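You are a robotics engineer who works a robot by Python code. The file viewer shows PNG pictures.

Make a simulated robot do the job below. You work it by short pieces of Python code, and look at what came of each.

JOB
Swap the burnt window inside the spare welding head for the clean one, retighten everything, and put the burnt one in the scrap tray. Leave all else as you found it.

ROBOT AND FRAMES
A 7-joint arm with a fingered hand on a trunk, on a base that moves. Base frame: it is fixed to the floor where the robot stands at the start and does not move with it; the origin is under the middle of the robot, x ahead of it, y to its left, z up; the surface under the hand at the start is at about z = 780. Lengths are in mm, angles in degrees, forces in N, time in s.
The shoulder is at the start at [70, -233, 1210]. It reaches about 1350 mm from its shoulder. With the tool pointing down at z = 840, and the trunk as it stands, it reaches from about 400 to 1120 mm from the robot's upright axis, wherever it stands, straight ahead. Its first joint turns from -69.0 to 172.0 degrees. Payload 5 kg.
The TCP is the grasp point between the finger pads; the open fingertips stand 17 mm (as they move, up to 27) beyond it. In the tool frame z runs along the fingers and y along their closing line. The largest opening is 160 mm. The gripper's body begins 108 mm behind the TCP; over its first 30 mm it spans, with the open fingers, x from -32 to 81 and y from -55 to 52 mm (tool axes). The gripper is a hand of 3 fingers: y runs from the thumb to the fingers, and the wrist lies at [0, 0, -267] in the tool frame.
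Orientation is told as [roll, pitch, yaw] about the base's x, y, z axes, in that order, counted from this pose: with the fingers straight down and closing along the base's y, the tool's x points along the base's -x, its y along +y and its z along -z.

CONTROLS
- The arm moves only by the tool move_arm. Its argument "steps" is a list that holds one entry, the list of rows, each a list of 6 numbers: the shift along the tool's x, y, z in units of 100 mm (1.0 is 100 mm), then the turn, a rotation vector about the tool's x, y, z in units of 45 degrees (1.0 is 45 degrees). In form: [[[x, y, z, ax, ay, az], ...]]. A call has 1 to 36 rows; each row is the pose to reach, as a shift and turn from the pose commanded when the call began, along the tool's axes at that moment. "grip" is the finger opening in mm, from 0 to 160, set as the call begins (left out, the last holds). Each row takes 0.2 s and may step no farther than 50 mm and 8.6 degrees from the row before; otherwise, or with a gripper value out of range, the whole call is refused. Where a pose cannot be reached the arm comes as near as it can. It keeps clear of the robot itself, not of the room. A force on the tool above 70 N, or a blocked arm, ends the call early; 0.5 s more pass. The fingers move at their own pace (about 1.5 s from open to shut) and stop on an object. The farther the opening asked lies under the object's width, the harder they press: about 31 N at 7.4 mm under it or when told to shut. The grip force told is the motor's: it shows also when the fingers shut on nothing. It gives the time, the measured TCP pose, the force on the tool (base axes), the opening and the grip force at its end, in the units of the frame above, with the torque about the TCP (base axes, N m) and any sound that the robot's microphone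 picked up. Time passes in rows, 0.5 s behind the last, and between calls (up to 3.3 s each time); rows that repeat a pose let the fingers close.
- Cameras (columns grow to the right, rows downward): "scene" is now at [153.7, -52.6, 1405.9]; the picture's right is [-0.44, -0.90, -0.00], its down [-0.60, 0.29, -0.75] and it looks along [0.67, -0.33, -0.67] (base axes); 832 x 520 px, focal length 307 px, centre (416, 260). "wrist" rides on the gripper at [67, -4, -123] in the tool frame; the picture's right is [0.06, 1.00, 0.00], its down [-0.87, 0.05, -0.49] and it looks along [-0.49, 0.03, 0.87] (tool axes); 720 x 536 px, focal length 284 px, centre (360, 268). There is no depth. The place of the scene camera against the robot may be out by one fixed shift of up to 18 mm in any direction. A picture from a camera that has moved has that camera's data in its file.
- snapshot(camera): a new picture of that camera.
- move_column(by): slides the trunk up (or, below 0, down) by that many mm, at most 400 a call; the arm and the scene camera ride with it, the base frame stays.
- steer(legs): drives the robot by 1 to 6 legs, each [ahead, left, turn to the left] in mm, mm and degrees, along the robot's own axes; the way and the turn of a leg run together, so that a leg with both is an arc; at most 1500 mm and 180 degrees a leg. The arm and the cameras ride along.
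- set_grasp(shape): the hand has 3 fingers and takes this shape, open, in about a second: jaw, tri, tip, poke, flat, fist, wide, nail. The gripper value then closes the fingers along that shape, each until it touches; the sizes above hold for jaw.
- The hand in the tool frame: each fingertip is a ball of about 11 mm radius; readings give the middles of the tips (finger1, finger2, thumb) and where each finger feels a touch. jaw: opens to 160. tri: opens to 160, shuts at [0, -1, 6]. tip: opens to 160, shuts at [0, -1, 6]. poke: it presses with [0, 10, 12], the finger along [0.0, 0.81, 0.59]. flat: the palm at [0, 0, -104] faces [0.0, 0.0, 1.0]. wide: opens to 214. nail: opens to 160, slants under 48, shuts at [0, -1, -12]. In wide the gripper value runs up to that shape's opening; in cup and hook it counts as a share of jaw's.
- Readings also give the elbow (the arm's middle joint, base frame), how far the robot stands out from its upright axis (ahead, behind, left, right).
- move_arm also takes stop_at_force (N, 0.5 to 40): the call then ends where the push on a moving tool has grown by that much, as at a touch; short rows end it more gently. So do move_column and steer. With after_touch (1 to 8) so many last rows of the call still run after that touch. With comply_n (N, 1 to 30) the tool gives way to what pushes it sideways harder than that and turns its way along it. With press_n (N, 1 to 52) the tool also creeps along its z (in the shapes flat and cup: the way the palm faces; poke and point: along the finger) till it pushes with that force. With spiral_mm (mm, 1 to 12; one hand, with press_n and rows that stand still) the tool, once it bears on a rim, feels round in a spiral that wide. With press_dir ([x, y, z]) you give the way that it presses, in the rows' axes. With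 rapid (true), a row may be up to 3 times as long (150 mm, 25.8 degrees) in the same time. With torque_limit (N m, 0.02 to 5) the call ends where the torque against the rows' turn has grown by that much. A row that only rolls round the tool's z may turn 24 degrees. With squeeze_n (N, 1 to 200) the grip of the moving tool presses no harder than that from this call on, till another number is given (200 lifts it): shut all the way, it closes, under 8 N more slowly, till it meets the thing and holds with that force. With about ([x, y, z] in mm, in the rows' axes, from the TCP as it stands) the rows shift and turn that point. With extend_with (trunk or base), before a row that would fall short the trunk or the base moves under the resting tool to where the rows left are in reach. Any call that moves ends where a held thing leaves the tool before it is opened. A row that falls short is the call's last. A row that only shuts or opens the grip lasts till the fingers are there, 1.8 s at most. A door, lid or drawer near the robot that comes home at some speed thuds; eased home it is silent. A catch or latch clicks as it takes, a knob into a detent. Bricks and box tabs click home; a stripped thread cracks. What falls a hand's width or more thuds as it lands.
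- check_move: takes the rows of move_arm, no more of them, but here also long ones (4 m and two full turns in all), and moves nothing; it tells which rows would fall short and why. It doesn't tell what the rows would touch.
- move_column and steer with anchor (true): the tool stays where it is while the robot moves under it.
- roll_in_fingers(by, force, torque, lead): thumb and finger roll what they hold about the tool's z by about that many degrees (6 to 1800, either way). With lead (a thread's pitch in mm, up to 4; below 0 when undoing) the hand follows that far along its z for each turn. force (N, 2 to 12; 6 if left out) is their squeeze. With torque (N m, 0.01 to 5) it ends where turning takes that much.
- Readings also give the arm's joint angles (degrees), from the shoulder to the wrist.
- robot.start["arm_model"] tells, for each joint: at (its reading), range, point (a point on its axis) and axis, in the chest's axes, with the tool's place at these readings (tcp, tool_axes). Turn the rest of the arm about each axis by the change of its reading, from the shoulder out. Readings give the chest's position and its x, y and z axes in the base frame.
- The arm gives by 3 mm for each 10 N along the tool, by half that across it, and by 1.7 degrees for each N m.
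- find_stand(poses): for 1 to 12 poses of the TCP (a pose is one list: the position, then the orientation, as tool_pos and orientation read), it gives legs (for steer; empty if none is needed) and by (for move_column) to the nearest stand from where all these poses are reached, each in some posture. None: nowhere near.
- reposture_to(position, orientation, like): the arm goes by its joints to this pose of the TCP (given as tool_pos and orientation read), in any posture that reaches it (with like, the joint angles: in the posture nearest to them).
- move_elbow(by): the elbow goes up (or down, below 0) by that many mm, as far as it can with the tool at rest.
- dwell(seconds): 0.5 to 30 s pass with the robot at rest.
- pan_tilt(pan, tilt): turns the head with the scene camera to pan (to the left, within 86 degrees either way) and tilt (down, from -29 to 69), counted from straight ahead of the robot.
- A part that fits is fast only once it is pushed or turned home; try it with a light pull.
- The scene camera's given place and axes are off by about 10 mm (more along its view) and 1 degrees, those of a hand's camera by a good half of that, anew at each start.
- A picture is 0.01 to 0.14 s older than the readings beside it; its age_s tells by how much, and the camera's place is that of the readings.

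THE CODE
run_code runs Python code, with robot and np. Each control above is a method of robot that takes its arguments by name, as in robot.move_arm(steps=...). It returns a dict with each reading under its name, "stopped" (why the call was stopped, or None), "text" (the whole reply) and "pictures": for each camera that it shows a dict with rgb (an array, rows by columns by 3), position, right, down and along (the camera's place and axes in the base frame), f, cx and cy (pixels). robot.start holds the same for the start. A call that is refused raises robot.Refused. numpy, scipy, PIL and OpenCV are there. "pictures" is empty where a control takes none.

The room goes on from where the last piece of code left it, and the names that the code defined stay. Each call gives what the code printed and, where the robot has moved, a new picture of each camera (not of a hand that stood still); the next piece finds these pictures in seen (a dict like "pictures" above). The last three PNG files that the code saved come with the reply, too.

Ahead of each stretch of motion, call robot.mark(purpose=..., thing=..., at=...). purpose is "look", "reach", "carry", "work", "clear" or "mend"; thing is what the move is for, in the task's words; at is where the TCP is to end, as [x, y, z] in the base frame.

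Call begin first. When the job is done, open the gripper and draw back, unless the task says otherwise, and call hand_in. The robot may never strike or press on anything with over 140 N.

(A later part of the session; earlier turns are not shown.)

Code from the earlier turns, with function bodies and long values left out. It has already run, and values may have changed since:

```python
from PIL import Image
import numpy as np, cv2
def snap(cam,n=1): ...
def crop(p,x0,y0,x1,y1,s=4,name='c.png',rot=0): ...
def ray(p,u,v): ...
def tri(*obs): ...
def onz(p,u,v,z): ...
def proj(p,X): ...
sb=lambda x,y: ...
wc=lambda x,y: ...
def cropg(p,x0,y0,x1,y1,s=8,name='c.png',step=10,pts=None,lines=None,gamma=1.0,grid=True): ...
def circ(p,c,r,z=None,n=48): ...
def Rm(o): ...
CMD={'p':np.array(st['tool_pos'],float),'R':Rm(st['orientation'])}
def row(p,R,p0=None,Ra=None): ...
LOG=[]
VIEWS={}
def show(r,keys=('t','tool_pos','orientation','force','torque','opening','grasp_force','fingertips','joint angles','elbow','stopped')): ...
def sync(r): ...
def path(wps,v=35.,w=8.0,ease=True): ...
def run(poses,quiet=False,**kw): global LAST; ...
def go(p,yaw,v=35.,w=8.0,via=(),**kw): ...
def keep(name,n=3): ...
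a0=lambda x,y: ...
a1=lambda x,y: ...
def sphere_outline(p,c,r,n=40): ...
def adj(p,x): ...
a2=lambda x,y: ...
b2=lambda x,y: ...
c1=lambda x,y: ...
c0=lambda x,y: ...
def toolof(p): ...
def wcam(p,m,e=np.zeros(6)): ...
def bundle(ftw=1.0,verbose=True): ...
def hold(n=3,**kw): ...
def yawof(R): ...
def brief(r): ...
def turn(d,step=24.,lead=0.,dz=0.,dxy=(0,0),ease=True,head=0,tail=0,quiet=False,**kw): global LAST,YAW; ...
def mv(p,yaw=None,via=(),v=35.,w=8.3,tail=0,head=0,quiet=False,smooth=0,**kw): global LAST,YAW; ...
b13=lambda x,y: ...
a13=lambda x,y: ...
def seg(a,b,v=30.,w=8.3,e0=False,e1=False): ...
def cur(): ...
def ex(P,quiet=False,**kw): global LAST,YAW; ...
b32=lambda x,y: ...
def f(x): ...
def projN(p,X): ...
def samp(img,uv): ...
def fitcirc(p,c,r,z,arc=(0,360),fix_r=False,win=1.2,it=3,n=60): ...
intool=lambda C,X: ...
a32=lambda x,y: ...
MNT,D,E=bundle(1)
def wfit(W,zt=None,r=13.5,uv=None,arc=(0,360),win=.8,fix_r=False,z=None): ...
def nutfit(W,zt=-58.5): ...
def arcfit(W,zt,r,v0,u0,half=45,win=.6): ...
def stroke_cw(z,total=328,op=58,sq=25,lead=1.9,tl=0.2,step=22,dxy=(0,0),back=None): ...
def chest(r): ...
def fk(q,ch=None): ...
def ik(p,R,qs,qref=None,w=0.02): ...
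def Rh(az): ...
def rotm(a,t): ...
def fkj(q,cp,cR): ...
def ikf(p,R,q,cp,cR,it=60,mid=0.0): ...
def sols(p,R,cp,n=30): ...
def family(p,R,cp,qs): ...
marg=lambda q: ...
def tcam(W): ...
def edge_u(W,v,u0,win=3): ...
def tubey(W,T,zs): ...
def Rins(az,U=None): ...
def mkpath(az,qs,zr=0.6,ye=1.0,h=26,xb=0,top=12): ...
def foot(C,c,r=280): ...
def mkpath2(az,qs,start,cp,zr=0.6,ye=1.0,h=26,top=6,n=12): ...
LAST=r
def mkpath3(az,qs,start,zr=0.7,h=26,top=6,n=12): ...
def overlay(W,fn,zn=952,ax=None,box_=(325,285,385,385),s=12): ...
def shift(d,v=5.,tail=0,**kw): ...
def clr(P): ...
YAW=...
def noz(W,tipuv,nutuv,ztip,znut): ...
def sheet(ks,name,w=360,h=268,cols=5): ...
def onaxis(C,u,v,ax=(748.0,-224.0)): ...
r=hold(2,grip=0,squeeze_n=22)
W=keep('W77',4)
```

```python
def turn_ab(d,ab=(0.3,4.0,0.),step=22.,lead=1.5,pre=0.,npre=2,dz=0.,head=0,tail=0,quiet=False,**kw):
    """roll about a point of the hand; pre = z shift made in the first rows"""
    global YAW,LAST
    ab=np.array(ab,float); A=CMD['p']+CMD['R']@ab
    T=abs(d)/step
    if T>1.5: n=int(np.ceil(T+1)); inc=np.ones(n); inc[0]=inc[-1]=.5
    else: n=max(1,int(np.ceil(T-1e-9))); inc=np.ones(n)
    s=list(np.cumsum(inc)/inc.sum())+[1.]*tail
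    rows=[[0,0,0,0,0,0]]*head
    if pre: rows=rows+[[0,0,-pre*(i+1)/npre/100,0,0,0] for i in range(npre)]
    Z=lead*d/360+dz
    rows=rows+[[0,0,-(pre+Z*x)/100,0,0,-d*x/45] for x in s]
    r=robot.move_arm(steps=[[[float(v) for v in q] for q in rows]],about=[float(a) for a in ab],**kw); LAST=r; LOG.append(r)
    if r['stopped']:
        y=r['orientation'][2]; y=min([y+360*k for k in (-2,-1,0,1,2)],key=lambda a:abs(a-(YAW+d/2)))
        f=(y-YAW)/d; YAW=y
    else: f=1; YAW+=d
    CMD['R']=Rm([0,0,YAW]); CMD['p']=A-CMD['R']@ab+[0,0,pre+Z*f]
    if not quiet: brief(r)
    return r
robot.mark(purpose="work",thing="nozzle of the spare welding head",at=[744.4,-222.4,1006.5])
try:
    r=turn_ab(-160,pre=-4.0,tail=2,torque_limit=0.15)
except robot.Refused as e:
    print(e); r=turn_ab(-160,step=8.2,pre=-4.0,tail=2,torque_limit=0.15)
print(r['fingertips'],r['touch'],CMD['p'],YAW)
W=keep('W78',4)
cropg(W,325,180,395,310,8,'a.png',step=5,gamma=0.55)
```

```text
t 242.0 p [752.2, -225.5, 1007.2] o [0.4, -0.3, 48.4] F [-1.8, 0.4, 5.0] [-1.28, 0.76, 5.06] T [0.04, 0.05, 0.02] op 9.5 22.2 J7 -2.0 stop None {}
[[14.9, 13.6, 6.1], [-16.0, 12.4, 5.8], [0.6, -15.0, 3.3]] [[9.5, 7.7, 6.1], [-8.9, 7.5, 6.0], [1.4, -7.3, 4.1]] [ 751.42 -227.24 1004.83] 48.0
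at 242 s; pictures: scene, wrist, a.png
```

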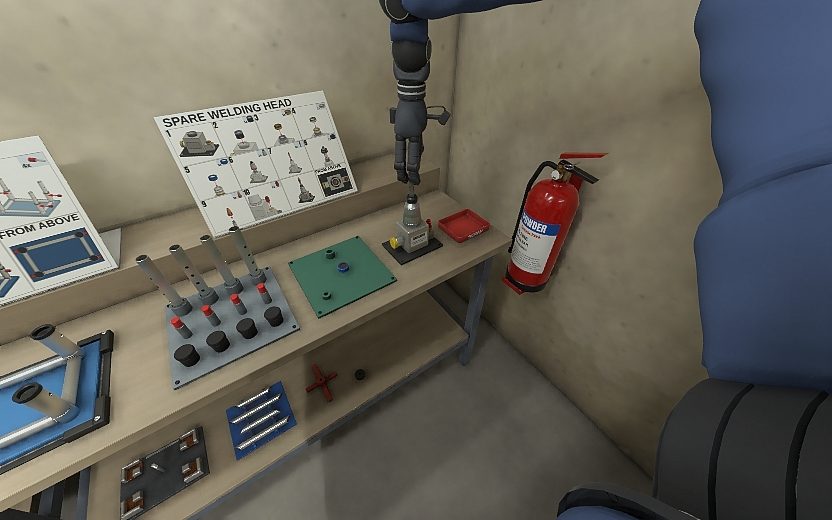

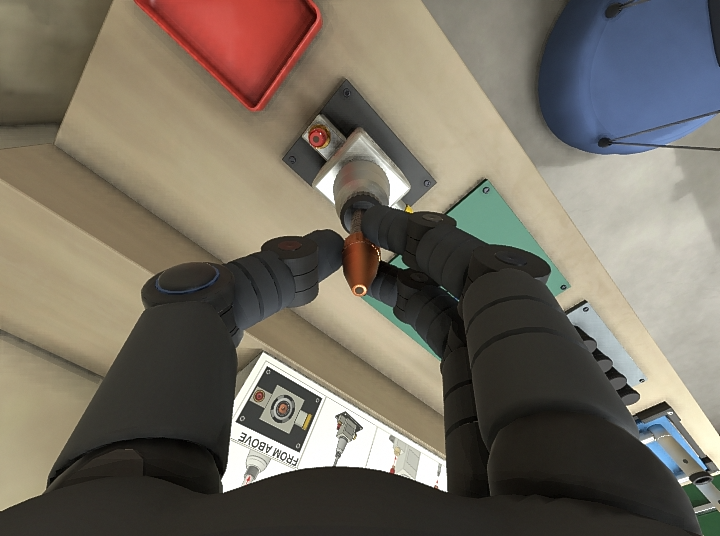

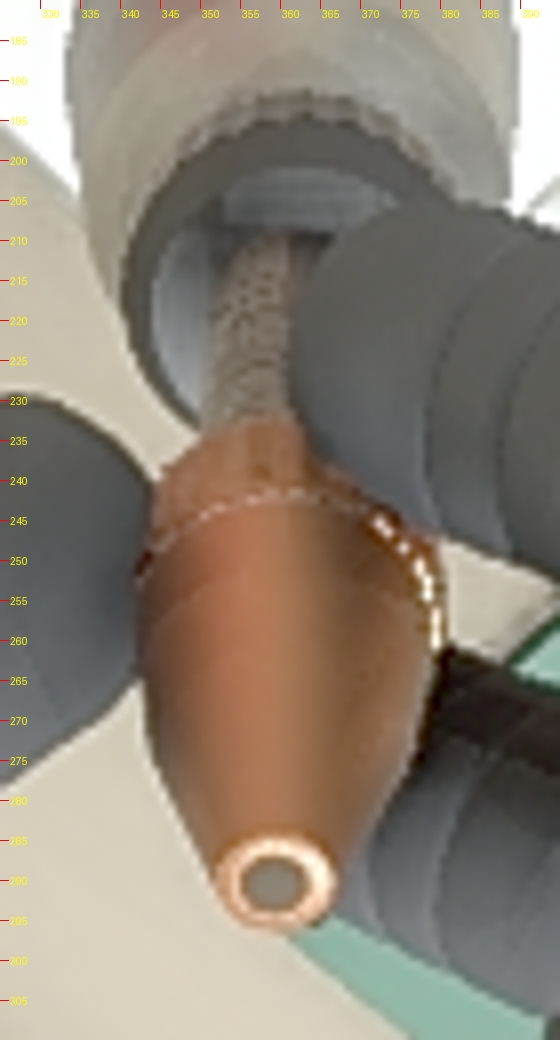

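```python
robot.mark(purpose="work",thing="nozzle of the spare welding head",at=[744.4,-222.4,1006.0])
r=turn_ab(-164,dz=-1.5,tail=3,torque_limit=0.15)
print(r['fingertips'],r['touch'],CMD['p'],YAW)
W=keep('W79',4)
cropg(W,325,180,395,310,8,'a.png',step=5,gamma=0.55)
```

```text
t 244.7 p [745.0, -222.1, 1004.4] o [0.2, 0.1, -115.6] F [0.1, -0.6, 7.8] [-0.1, -0.58, 7.88] T [-0.02, -0.03, 0.05] op 9.7 21.9 J7 162.7 stop None {}
[[14.9, 13.6, 6.1], [-15.2, 12.5, 4.3], [0.6, -15.0, 3.3]] [[9.3, 9.2, 6.0], [-9.1, 8.7, 5.3], [-0.4, -7.2, 4.0]] [ 744.52 -223.31 1002.65] -116.0
at 245 s; pictures: scene, wrist, a.png
```

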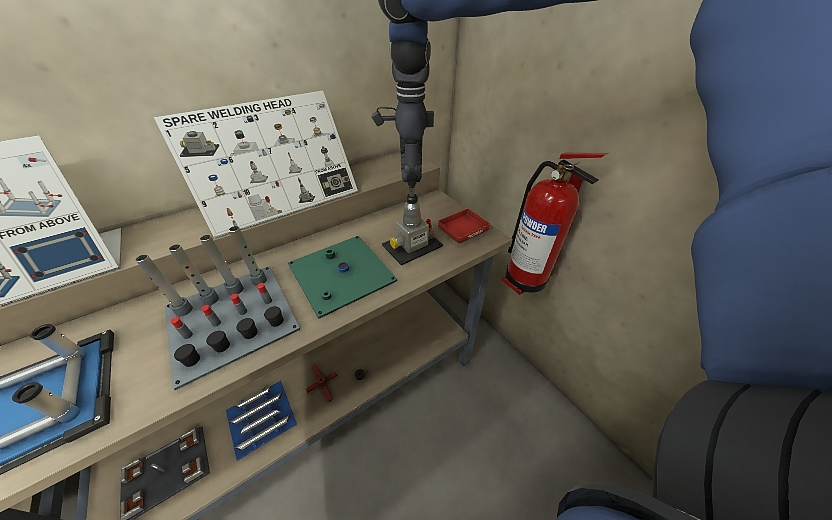

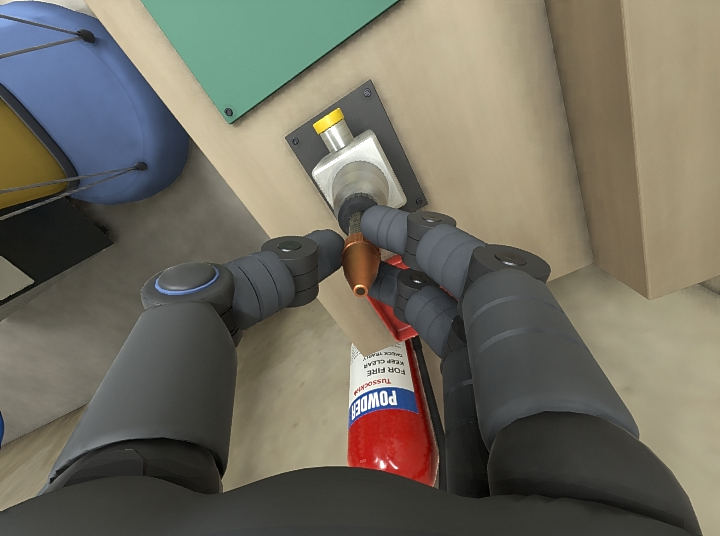

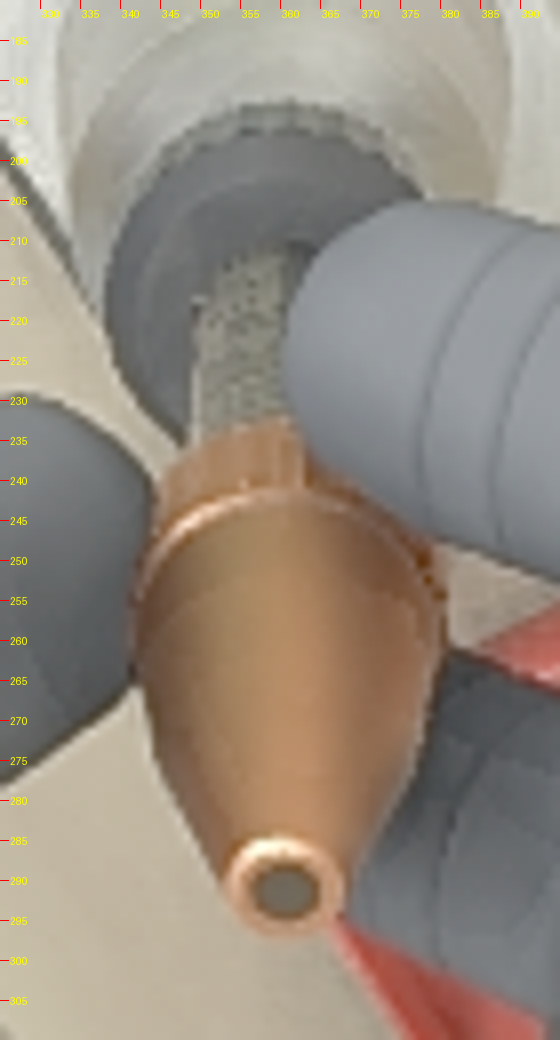

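```python
robot.mark(purpose="work",thing="nozzle of the spare welding head",at=[744.6,-223.4,1003.5])
r=turn_ab(330,step=23.5,lead=0,dz=1008.0-CMD['p'][2],head=1,grip=30)
W=keep('W80',4)
r=hold(2,grip=0,squeeze_n=24,quiet=True); brief(r); print(r['fingertips'],r['touch'])
r=turn_ab(-280,pre=-4.0,tail=3,torque_limit=0.12)
print(r['fingertips'],r['touch'],CMD['p'],YAW)
W=keep('W81',4)
cropg(VIEWS['W80'],325,180,395,310,8,'a.png',step=5,gamma=0.55)
cropg(W,325,180,395,310,8,'b.png',step=5,gamma=0.55)
```

```text
t 250.0 p [745.7, -223.1, 1007.2] o [-0.1, 0.1, -145.5] F [-0.1, 0.9, 0.2]  T [-0.01, -0.03, 0.03] op 30.7 0.0 J7 -162.7 stop None {}
t 251.5 p [745.6, -222.6, 1007.0] o [-0.2, 0.2, -145.8] F [0.7, 0.8, -0.1] [0.31, -0.03, 0.23] T [0.0, -0.05, 0.0] op 9.5 16.9 J7 -162.4 stop None {}
[[14.3, 15.0, 6.0], [-15.4, 16.5, 6.2], [-0.1, -13.8, 3.5]] [[8.5, 11.2, 6.0], [-7.9, 10.5, 6.4], [-0.5, -4.8, 3.7]]
t 255.5 p [744.8, -226.8, 1004.3] o [0.1, 0.2, -65.7] F [-1.0, -0.4, 7.7] [-0.8, 0.37, 6.91] T [0.03, -0.04, 0.0] op 8.7 24.1 J7 112.6 stop None {}
[[14.2, 14.4, 6.1], [-14.4, 14.4, 4.6], [-0.3, -13.7, 4.1]] [[8.5, 10.9, 5.4], [-9.7, 11.4, 4.4], [0.2, -5.0, 3.4]] [ 744.71 -226.69 1002.83] -66.0
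at 256 s; pictures: scene, wrist, a.png, b.png
```

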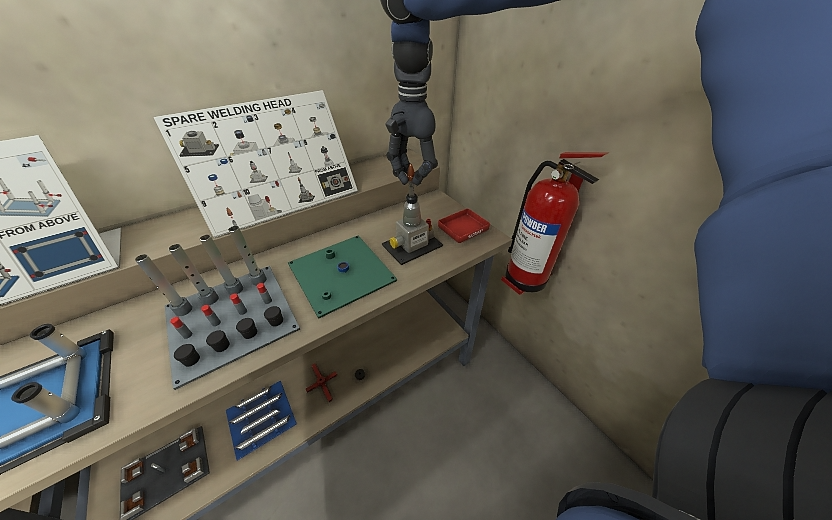

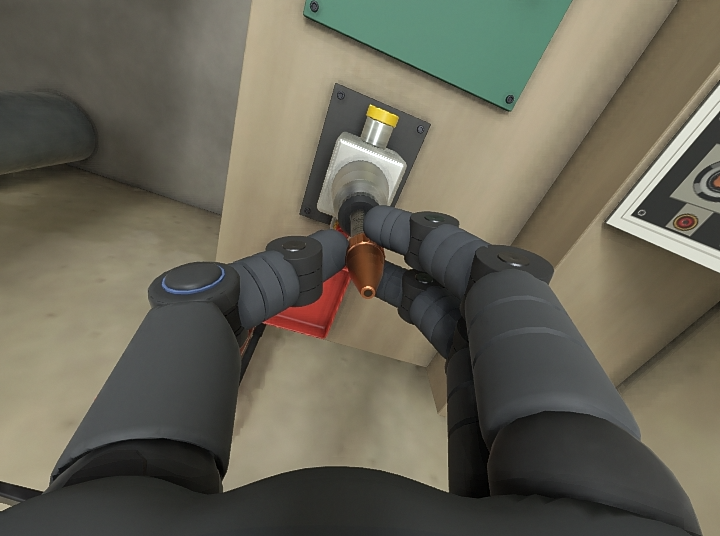

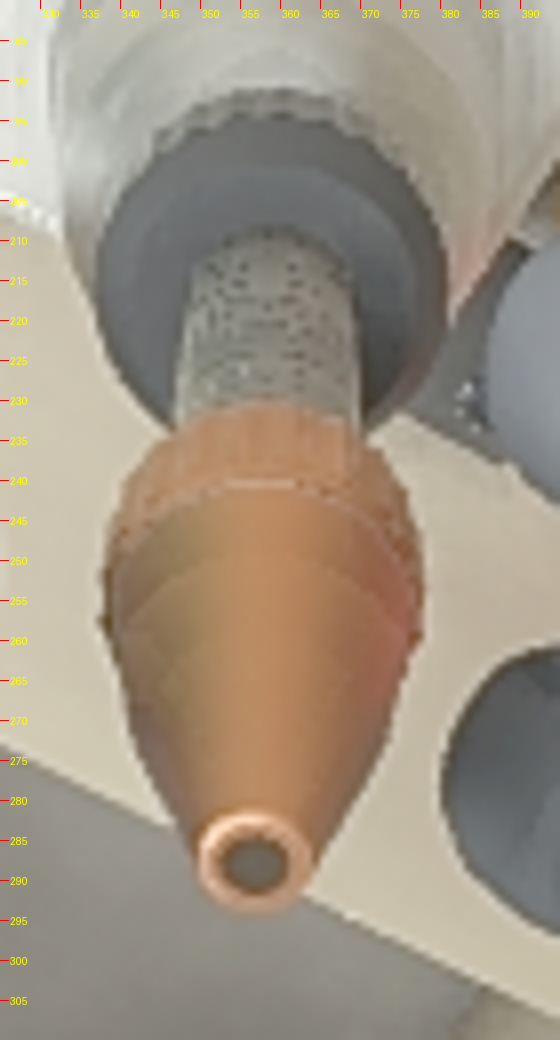

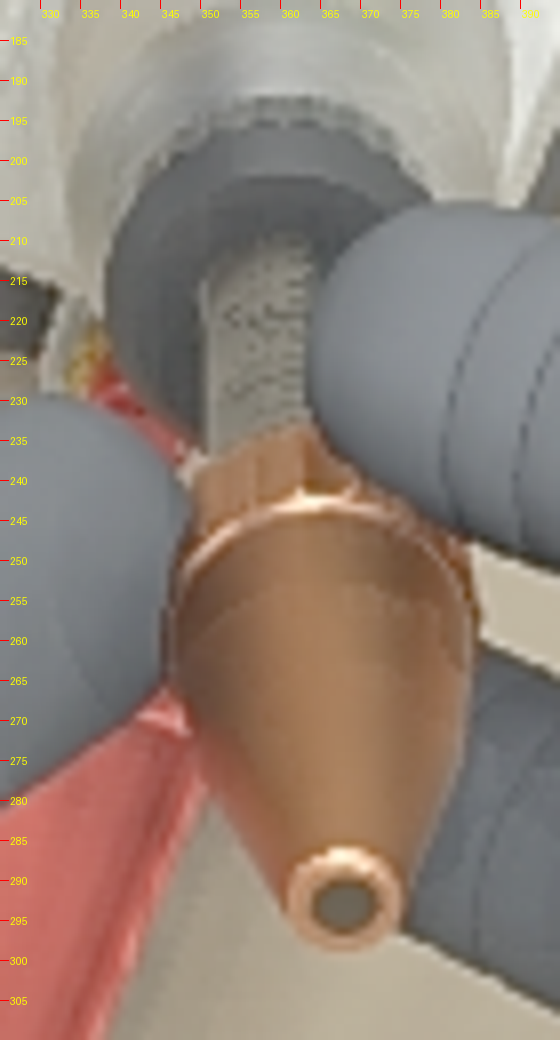

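```python
def tiph(k,tip,nut,arc=(0,360)):
    C=wcam(VIEWS[k],MNT)
    n0=onz(C,*nut,949.0)
    X,rr,e=fitcirc(C,n0,15.3,949.0,arc=arc,win=.8,fix_r=True)
    t=onaxis(C,*tip,ax=X[:2])
    print(k,C['tp'].round(2),'nut',np.round(X,2),intool(C,X).round(2),np.round(e,2),'tip',t.round(2),intool(C,t).round(2))
tiph('W76',(360.5,286.8),(361.3,217)); tiph('W80',(356.8,287.7),(359,217))
cropg(VIEWS['W67'],325,180,395,290,8,'a.png',step=5,gamma=0.55)
cropg(VIEWS['W0'],220,170,350,320,7,'b.png',step=10,gamma=0.7)
cropg(VIEWS['W0'],330,340,540,500,6,'c.png',step=10,gamma=1.2)
```

```text
W76 [ 745.39 -221.12 1009.85] nut [ 748.13 -224.37  949.  ] [ 0.79  4.64 60.82] 0.12 tip [ 748.3  -224.65 1038.26] [  0.92   4.26 -28.44]
W80 [ 746.84 -221.53 1007.53] nut [ 749.62 -223.3   949.  ] [ 1.08  3.14 58.53] 0.14 tip [ 749.46 -223.08 1037.47] [  1.37   2.71 -29.94]
at 256 s; pictures: a.png, b.png, c.png
```

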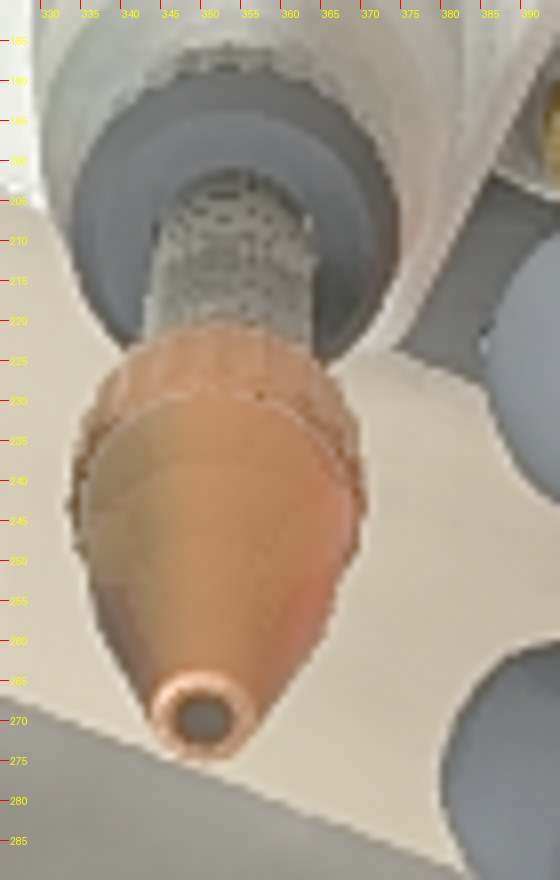

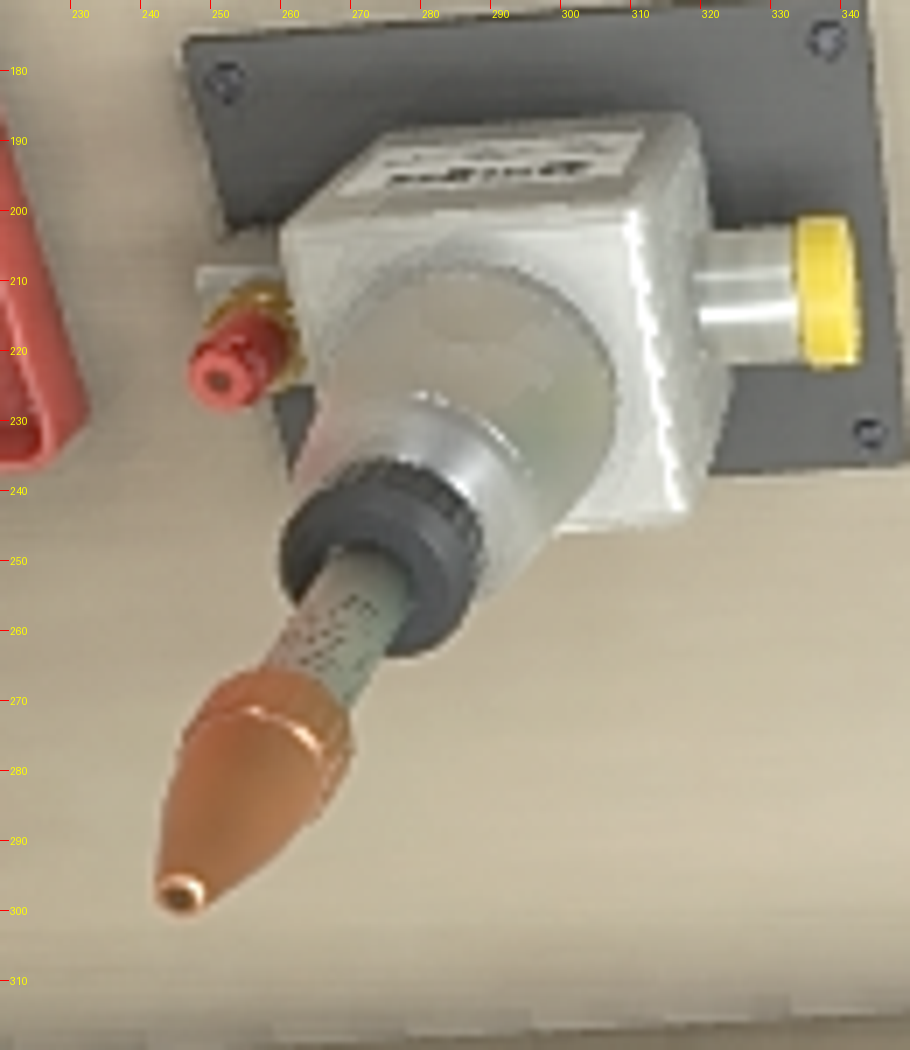

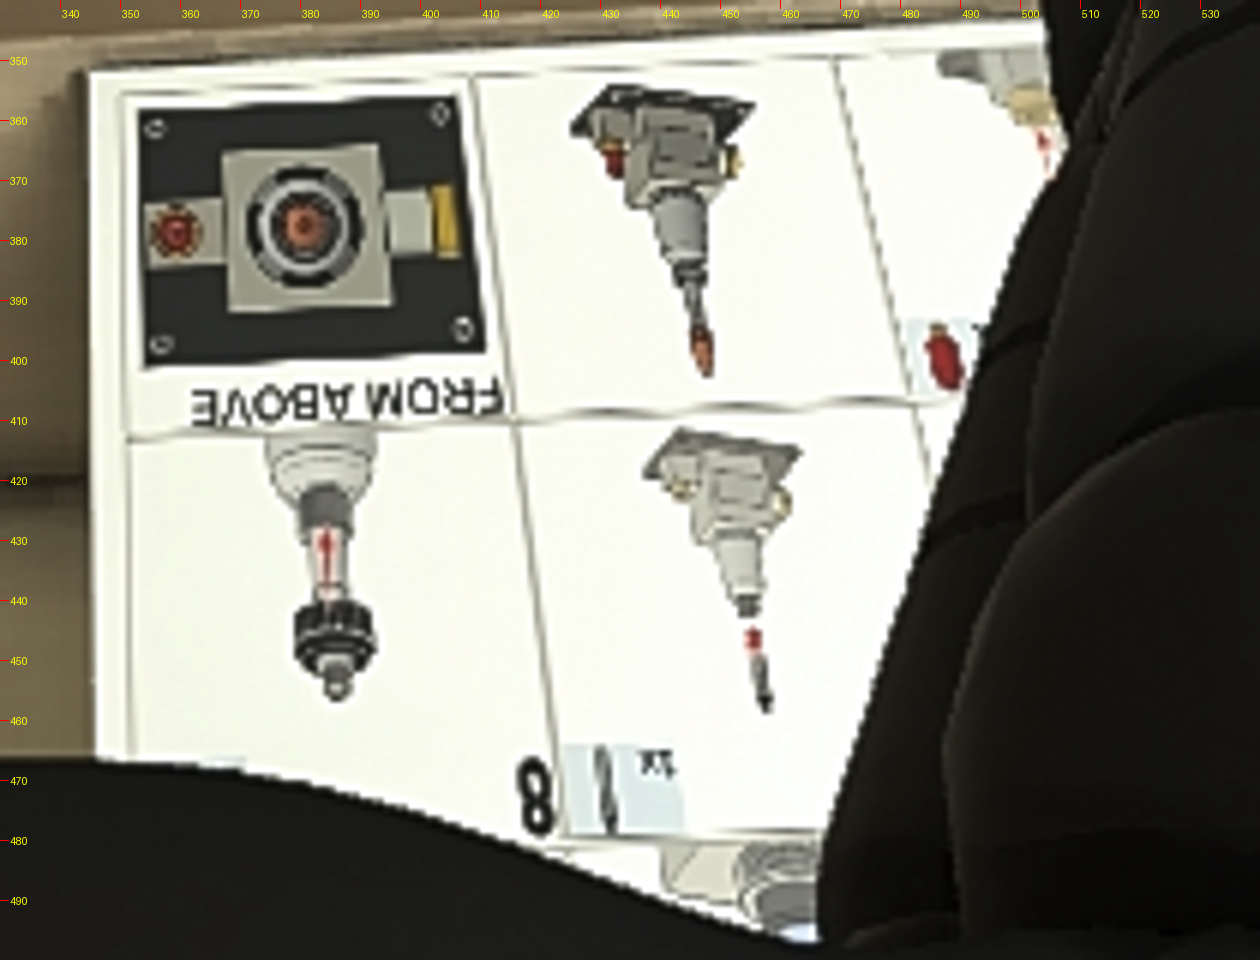

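```python
robot.mark(purpose="work",thing="nozzle of the spare welding head",at=[743.0,-223.0,1003.5])
d=CMD['R']@np.array([0,-2.0,0])
r=shift(d,v=2,tail=1)
r=turn_ab(-51,ab=(0.3,5.8,0),step=9,tail=3,torque_limit=0.15)
print(r['fingertips'],r['touch'],CMD['p'],YAW)
W=keep('W82',4)
cropg(W,325,180,395,310,8,'b.png',step=5,gamma=0.55)
```

```text
t 256.1 p [743.0, -229.1, 1005.4] o [0.1, 0.2, -65.7] F [-0.3, 0.7, 6.3]  T [0.08, -0.05, 0.0] op 9.0 24.2 J7 112.6 stop None {}
t 258.1 p [742.9, -223.5, 1005.0] o [0.3, 0.3, -116.6] F [0.1, 0.5, 6.5] [0.45, 0.22, 6.44] T [-0.02, -0.04, 0.06] op 9.1 23.0 J7 164.2 stop None {}
[[14.2, 14.4, 6.1], [-14.4, 14.4, 4.6], [-0.3, -13.7, 4.1]] [[9.0, 11.3, 5.5], [-9.1, 11.1, 4.6], [0.3, -5.7, 3.4]] [ 742.76 -222.51 1002.62] -117.0
at 258 s; pictures: scene, wrist, b.png
```

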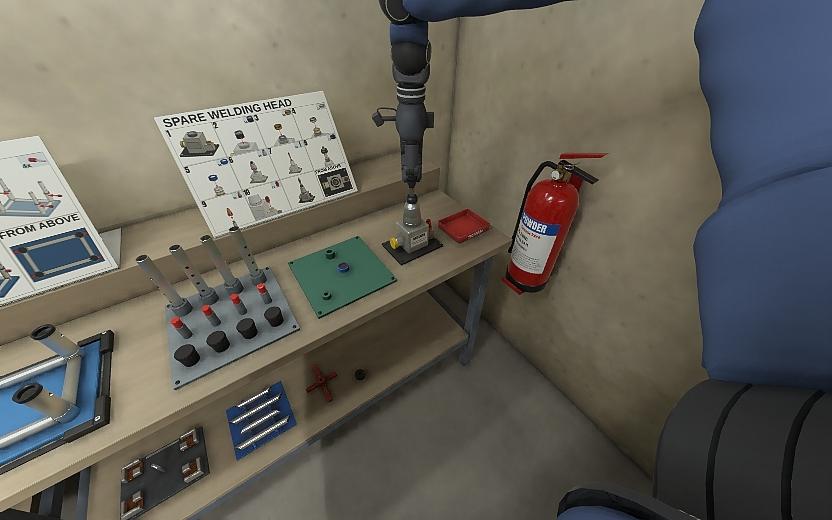

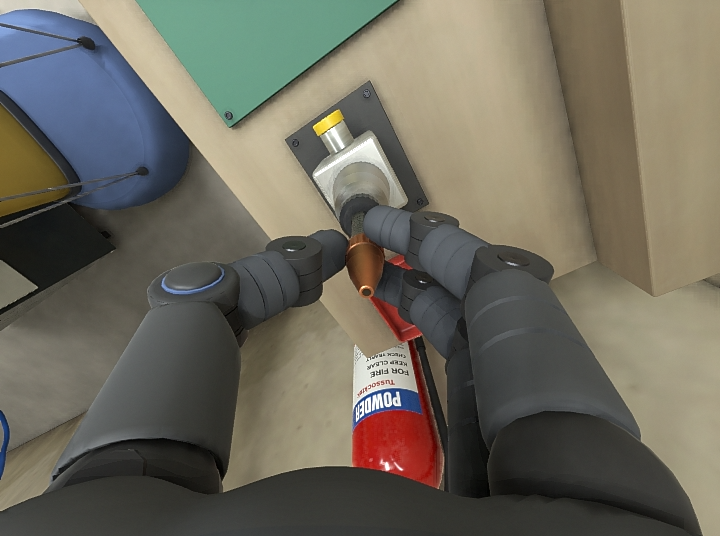

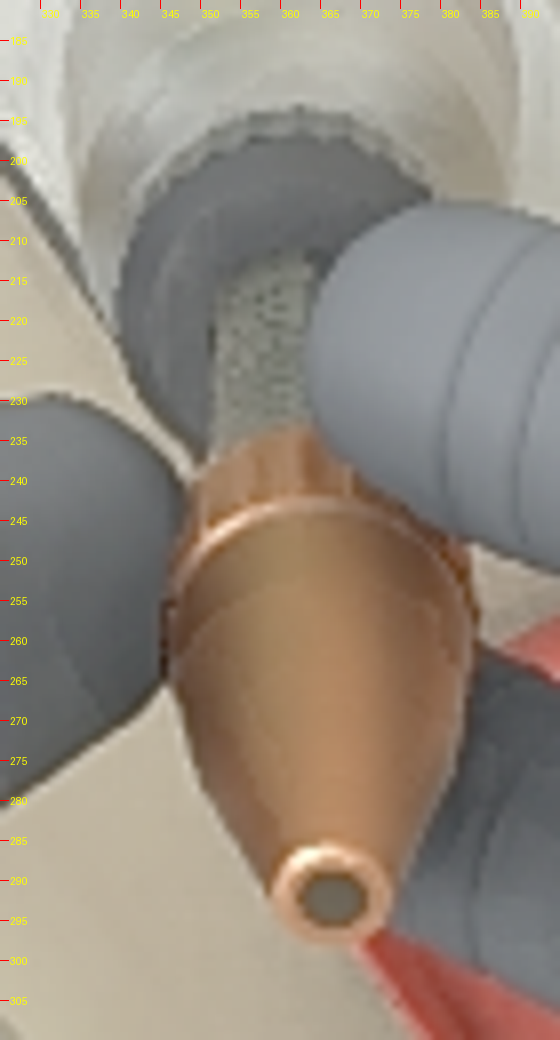

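```python
robot.mark(purpose="mend",thing="tube in the spare welding head",at=[748.2,-224.2,933.0])
r=mv([748.2,-224.2,948.0],-90,via=[([745.5,-223.4,1003.0],-112),([748.2,-224.2,990.0],-100)],v=14,w=6,head=3,grip=64)
W=keep('W83',4)
r=mv([748.2,-224.2,926.0],v=3,stop_at_force=2.5)
W=keep('W84',4)
print(CMD['p'],r.get('touch'),r['fingertips'])
a=np.hstack([VIEWS[k]['rgb'][180:536,240:480] for k in ['W83','W84']])
Image.fromarray((255*(a/255.)**.7).astype(np.uint8)).resize((a.shape[1]*3,a.shape[0]*3),Image.BICUBIC).save('a.png')
```

```text
t 262.0 p [747.9, -225.8, 947.2] o [-0.3, 0.1, -89.7] F [0.7, -0.4, -0.4]  T [-0.01, -0.04, 0.03] op 63.7 0.1 J7 138.3 stop None {}
t 264.6 p [749.8, -224.6, 927.6] o [-0.1, 0.1, -90.0] F [0.4, -0.2, 1.3]  T [-0.04, 0.01, 0.02] op 63.7 0.1 J7 138.8 stop stopped in row 9: the force on the tool changed by as much as was asked; the commanded pose now lies on the row's line, as far along as the tool got {}
[ 748.2 -224.2  927.6] None [[14.8, 42.2, 6.6], [-14.5, 42.1, 7.1], [0.0, -44.1, 5.2]]
at 265 s; pictures: scene, wrist, a.png
```

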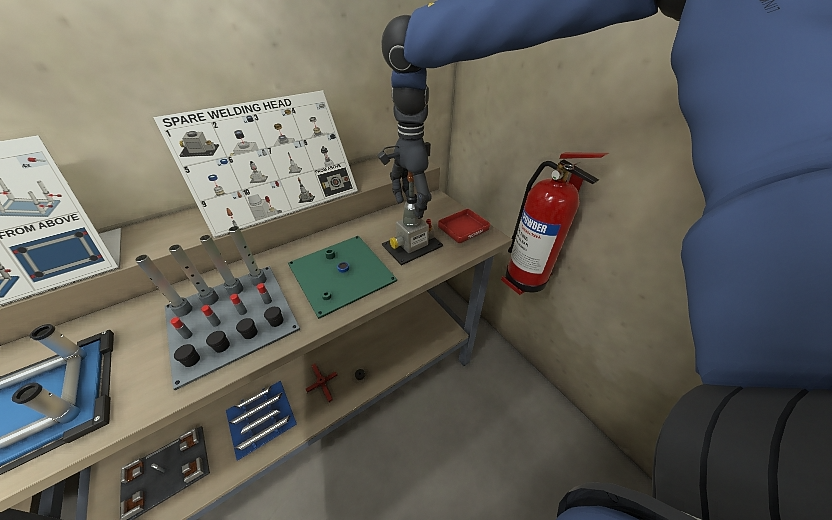

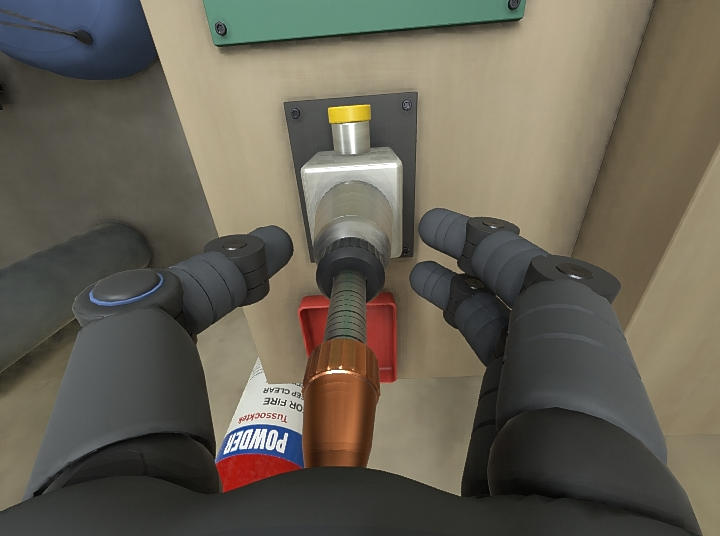

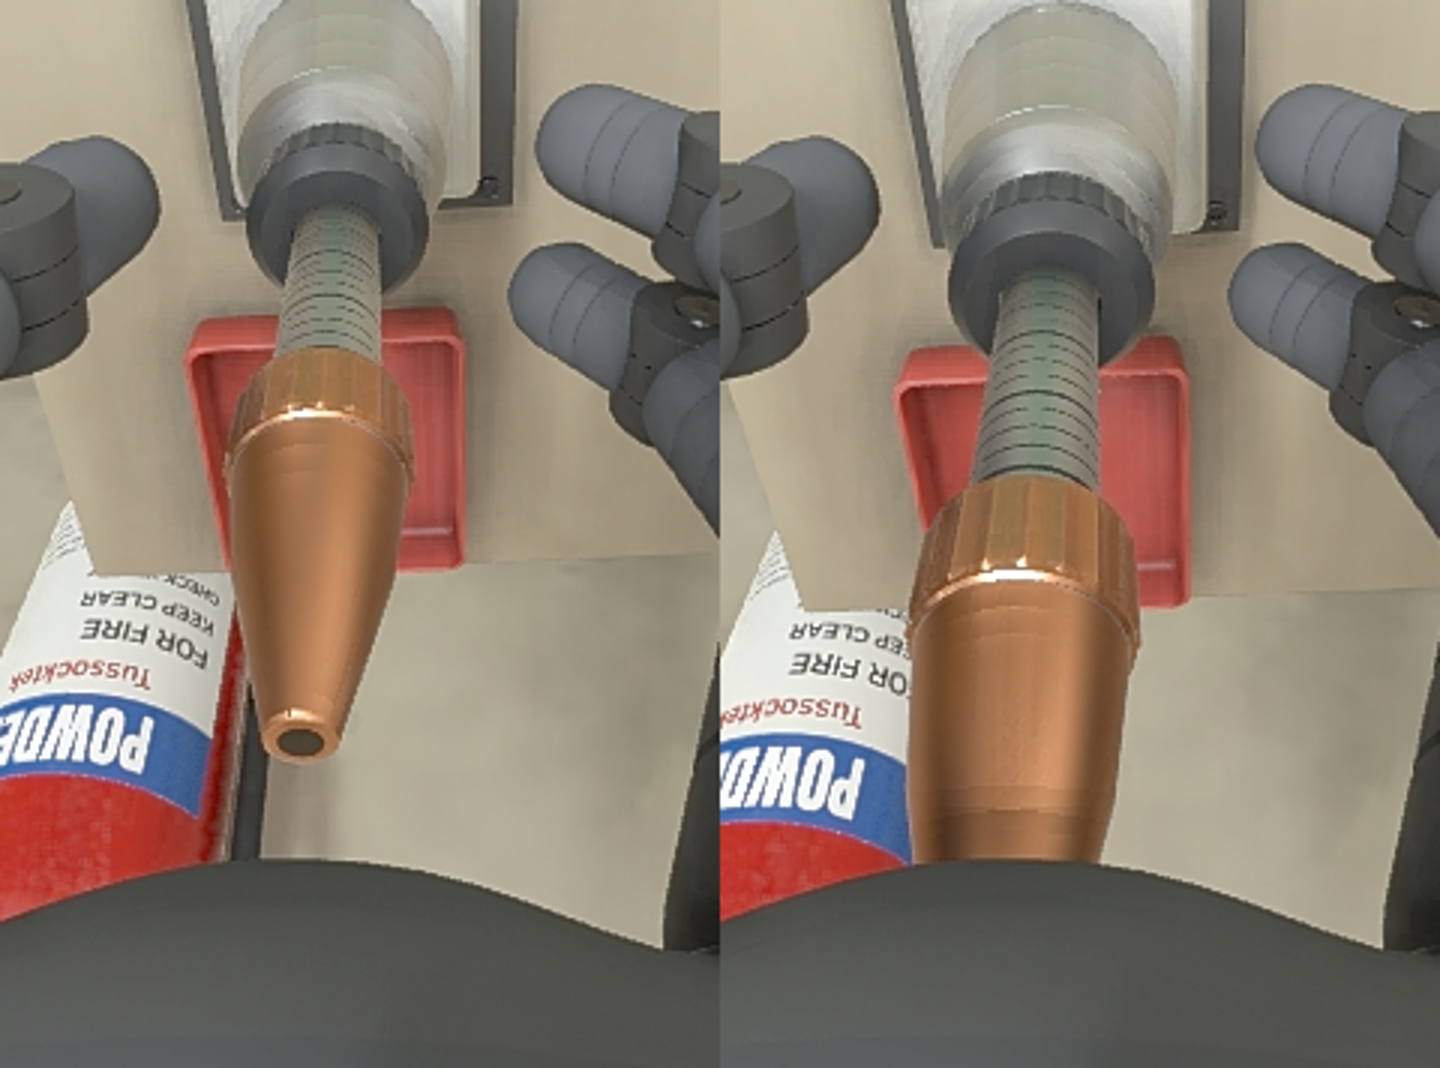

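```python
robot.mark(purpose="mend",thing="tube in the spare welding head",at=[748.2,-224.2,926.0])
r=shift([0,0,-9.5],v=1.6,tail=3)
W=keep('W85',4)
a=np.hstack([VIEWS[k]['rgb'][180:536,240:480] for k in ['W84','W85']])
Image.fromarray((255*(a/255.)**.7).astype(np.uint8)).resize((a.shape[1]*3,a.shape[0]*3),Image.BICUBIC).save('a.png')
```

```text
t 266.5 p [748.7, -223.8, 925.4] o [0.0, 0.2, -90.0] F [0.6, -0.9, 18.4] [0.69, -0.18, 18.2] T [0.06, 0.03, 0.01] op 63.7 0.0 J7 138.7 stop None {}
at 267 s; pictures: scene, wrist, a.png
```

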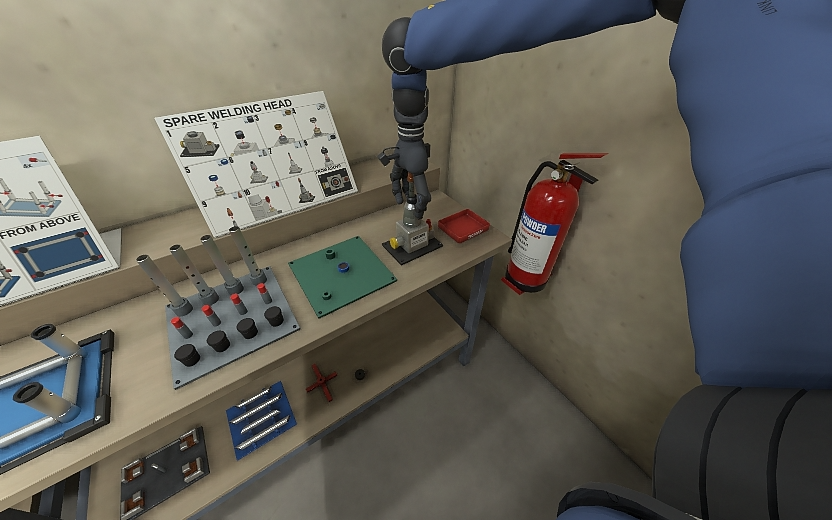

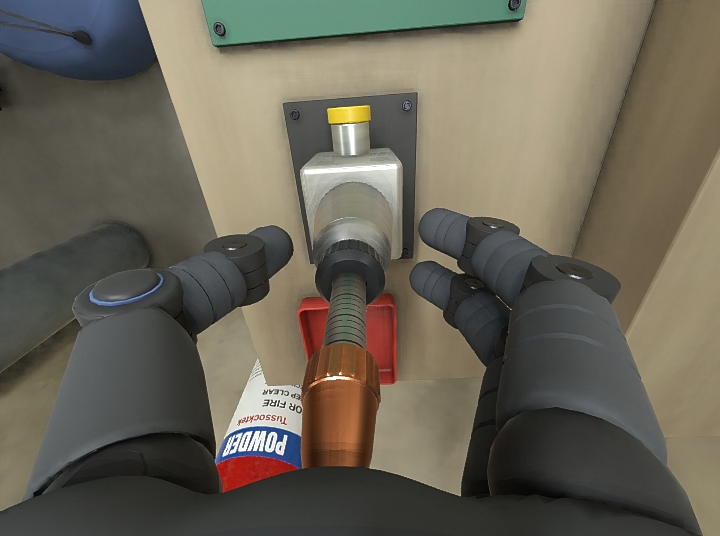

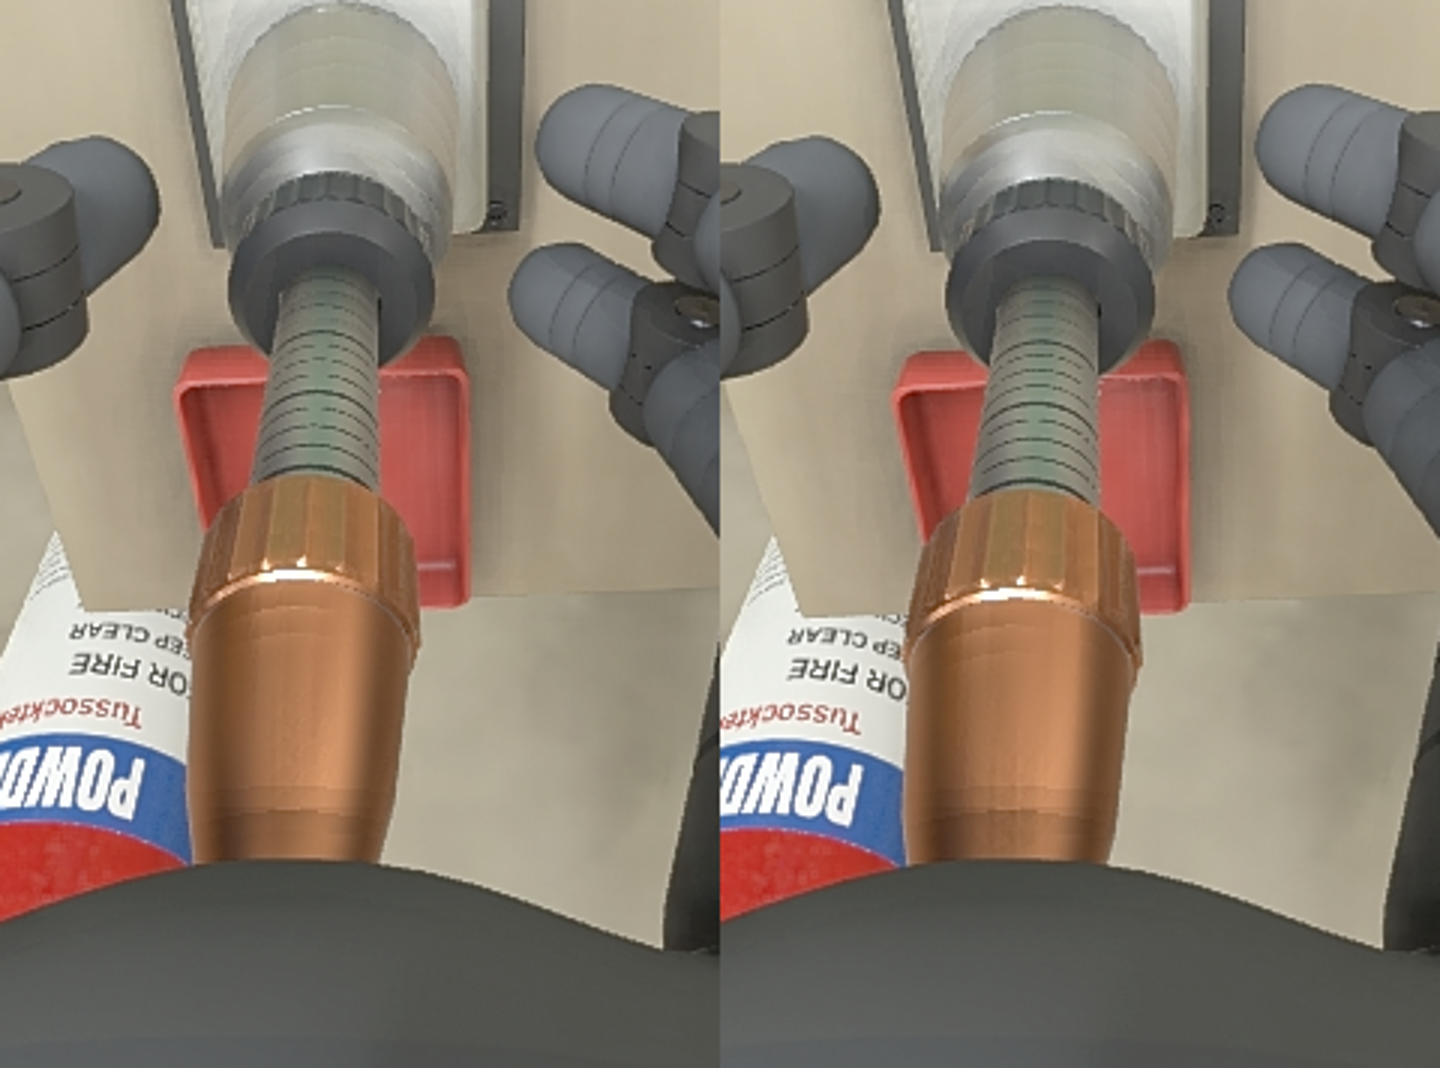

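```python
robot.mark(purpose="mend",thing="tube in the spare welding head",at=[748.2,-224.2,924.0])
r=shift([0,0,-9.0],v=1.8,tail=3)
W=keep('W86',4)
a=np.hstack([VIEWS[k]['rgb'][180:536,240:480] for k in ['W85','W86']])
Image.fromarray((255*(a/255.)**.7).astype(np.uint8)).resize((a.shape[1]*3,a.shape[0]*3),Image.BICUBIC).save('a.png')
```

```text
t 268.2 p [750.7, -222.8, 925.2] o [0.1, 0.3, -89.8] F [0.1, -1.0, 38.0] [0.14, -0.98, 37.6] T [0.07, 0.03, 0.01] op 63.7 0.1 J7 138.5 stop None {}
at 268 s; pictures: scene, wrist, a.png
```

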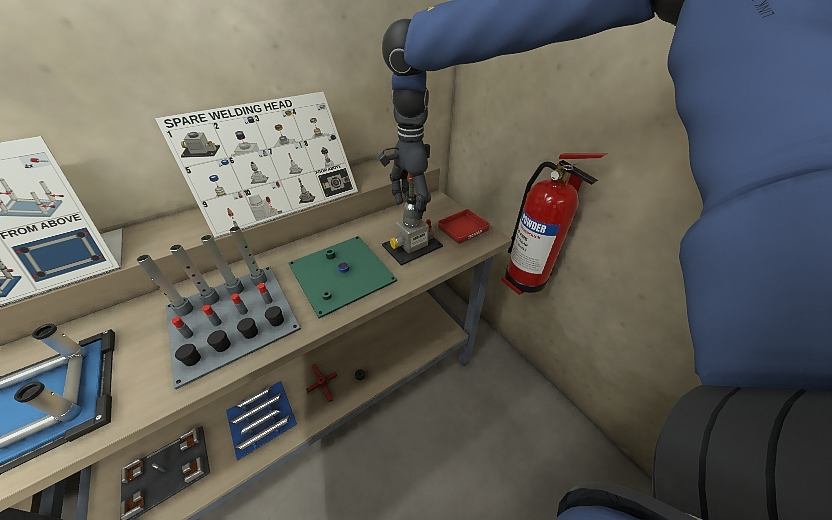

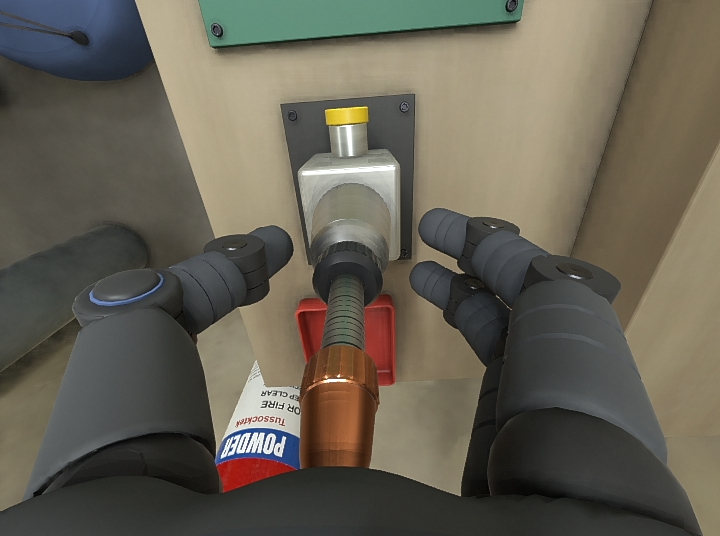

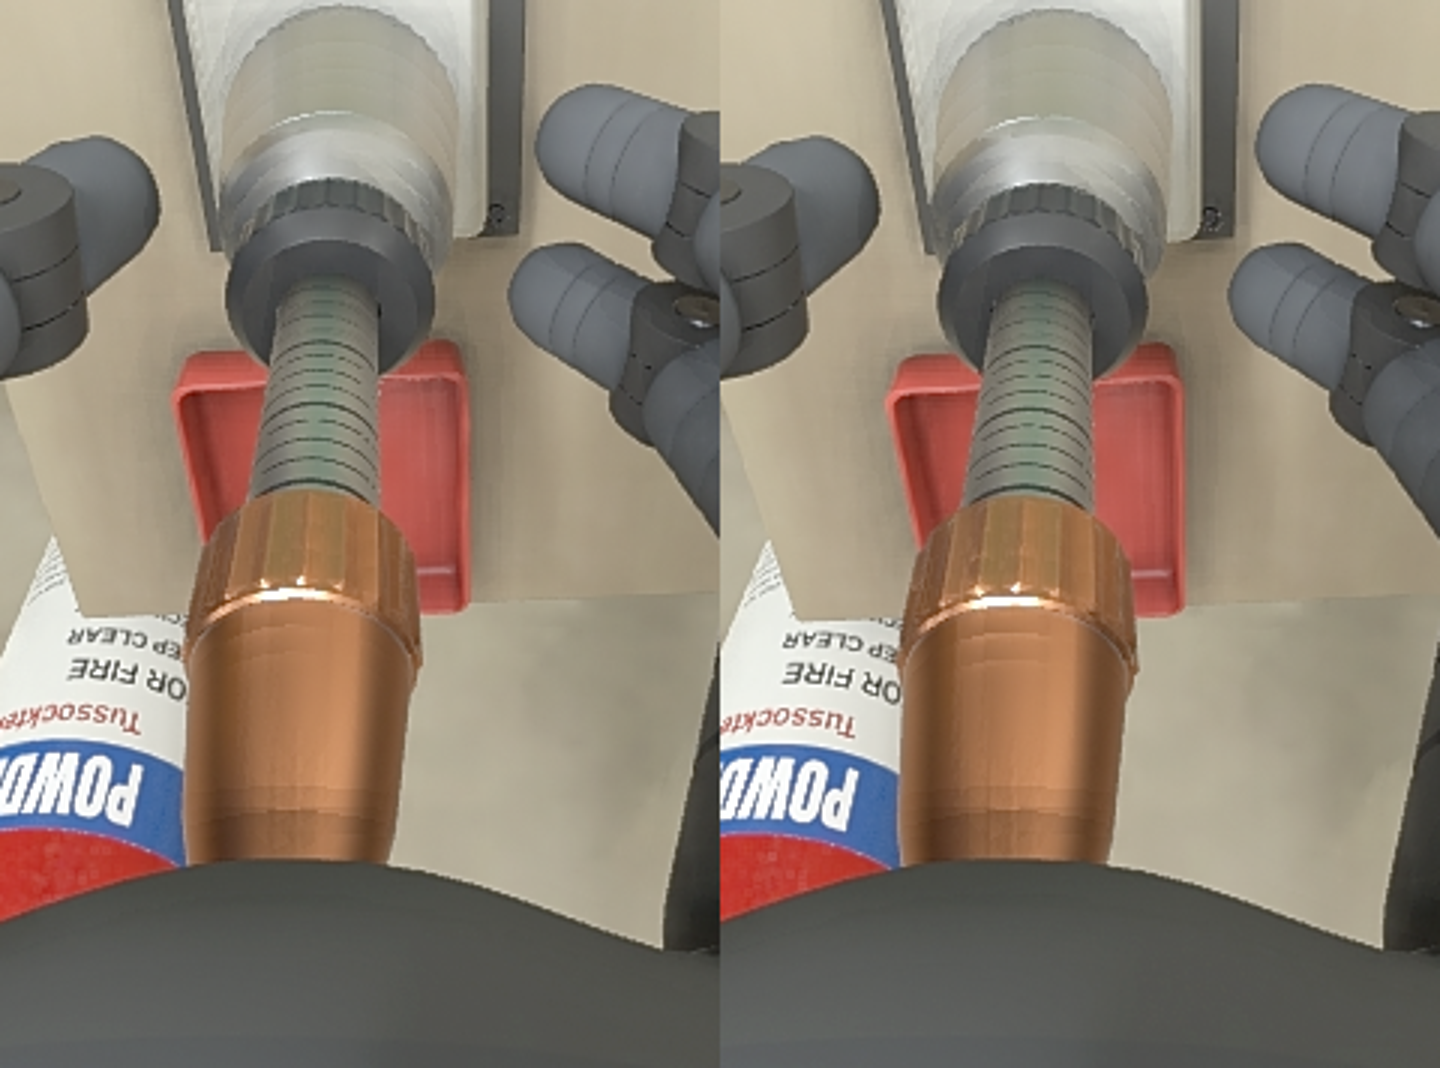

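```python
robot.mark(purpose="mend",thing="tube in the spare welding head",at=[745.7,-224.2,926.0])
r=shift([0,0,12.5],v=4,tail=2)
W=keep('W87',4)
r=shift([-2.5,0,0],v=1.3,tail=3)
W=keep('W88',4)
a=np.hstack([VIEWS[k]['rgb'][180:536,240:480] for k in ['W87','W88']])
Image.fromarray((255*(a/255.)**.7).astype(np.uint8)).resize((a.shape[1]*3,a.shape[0]*3),Image.BICUBIC).save('a.png')
```

```text
t 269.6 p [750.0, -222.3, 925.8] o [-0.1, 0.2, -89.9] F [-0.2, -0.5, 10.9] [-0.14, -0.06, 12.6] T [0.04, 0.0, -0.01] op 63.7 0.2 J7 138.7 stop None {}
t 270.7 p [746.6, -225.0, 926.5] o [-0.3, 0.2, -89.9] F [0.6, 0.8, 11.7] [1.56, 0.03, 11.64] T [0.0, 0.1, -0.01] op 63.7 0.1 J7 138.7 stop None {}
at 271 s; pictures: scene, wrist, a.png
```

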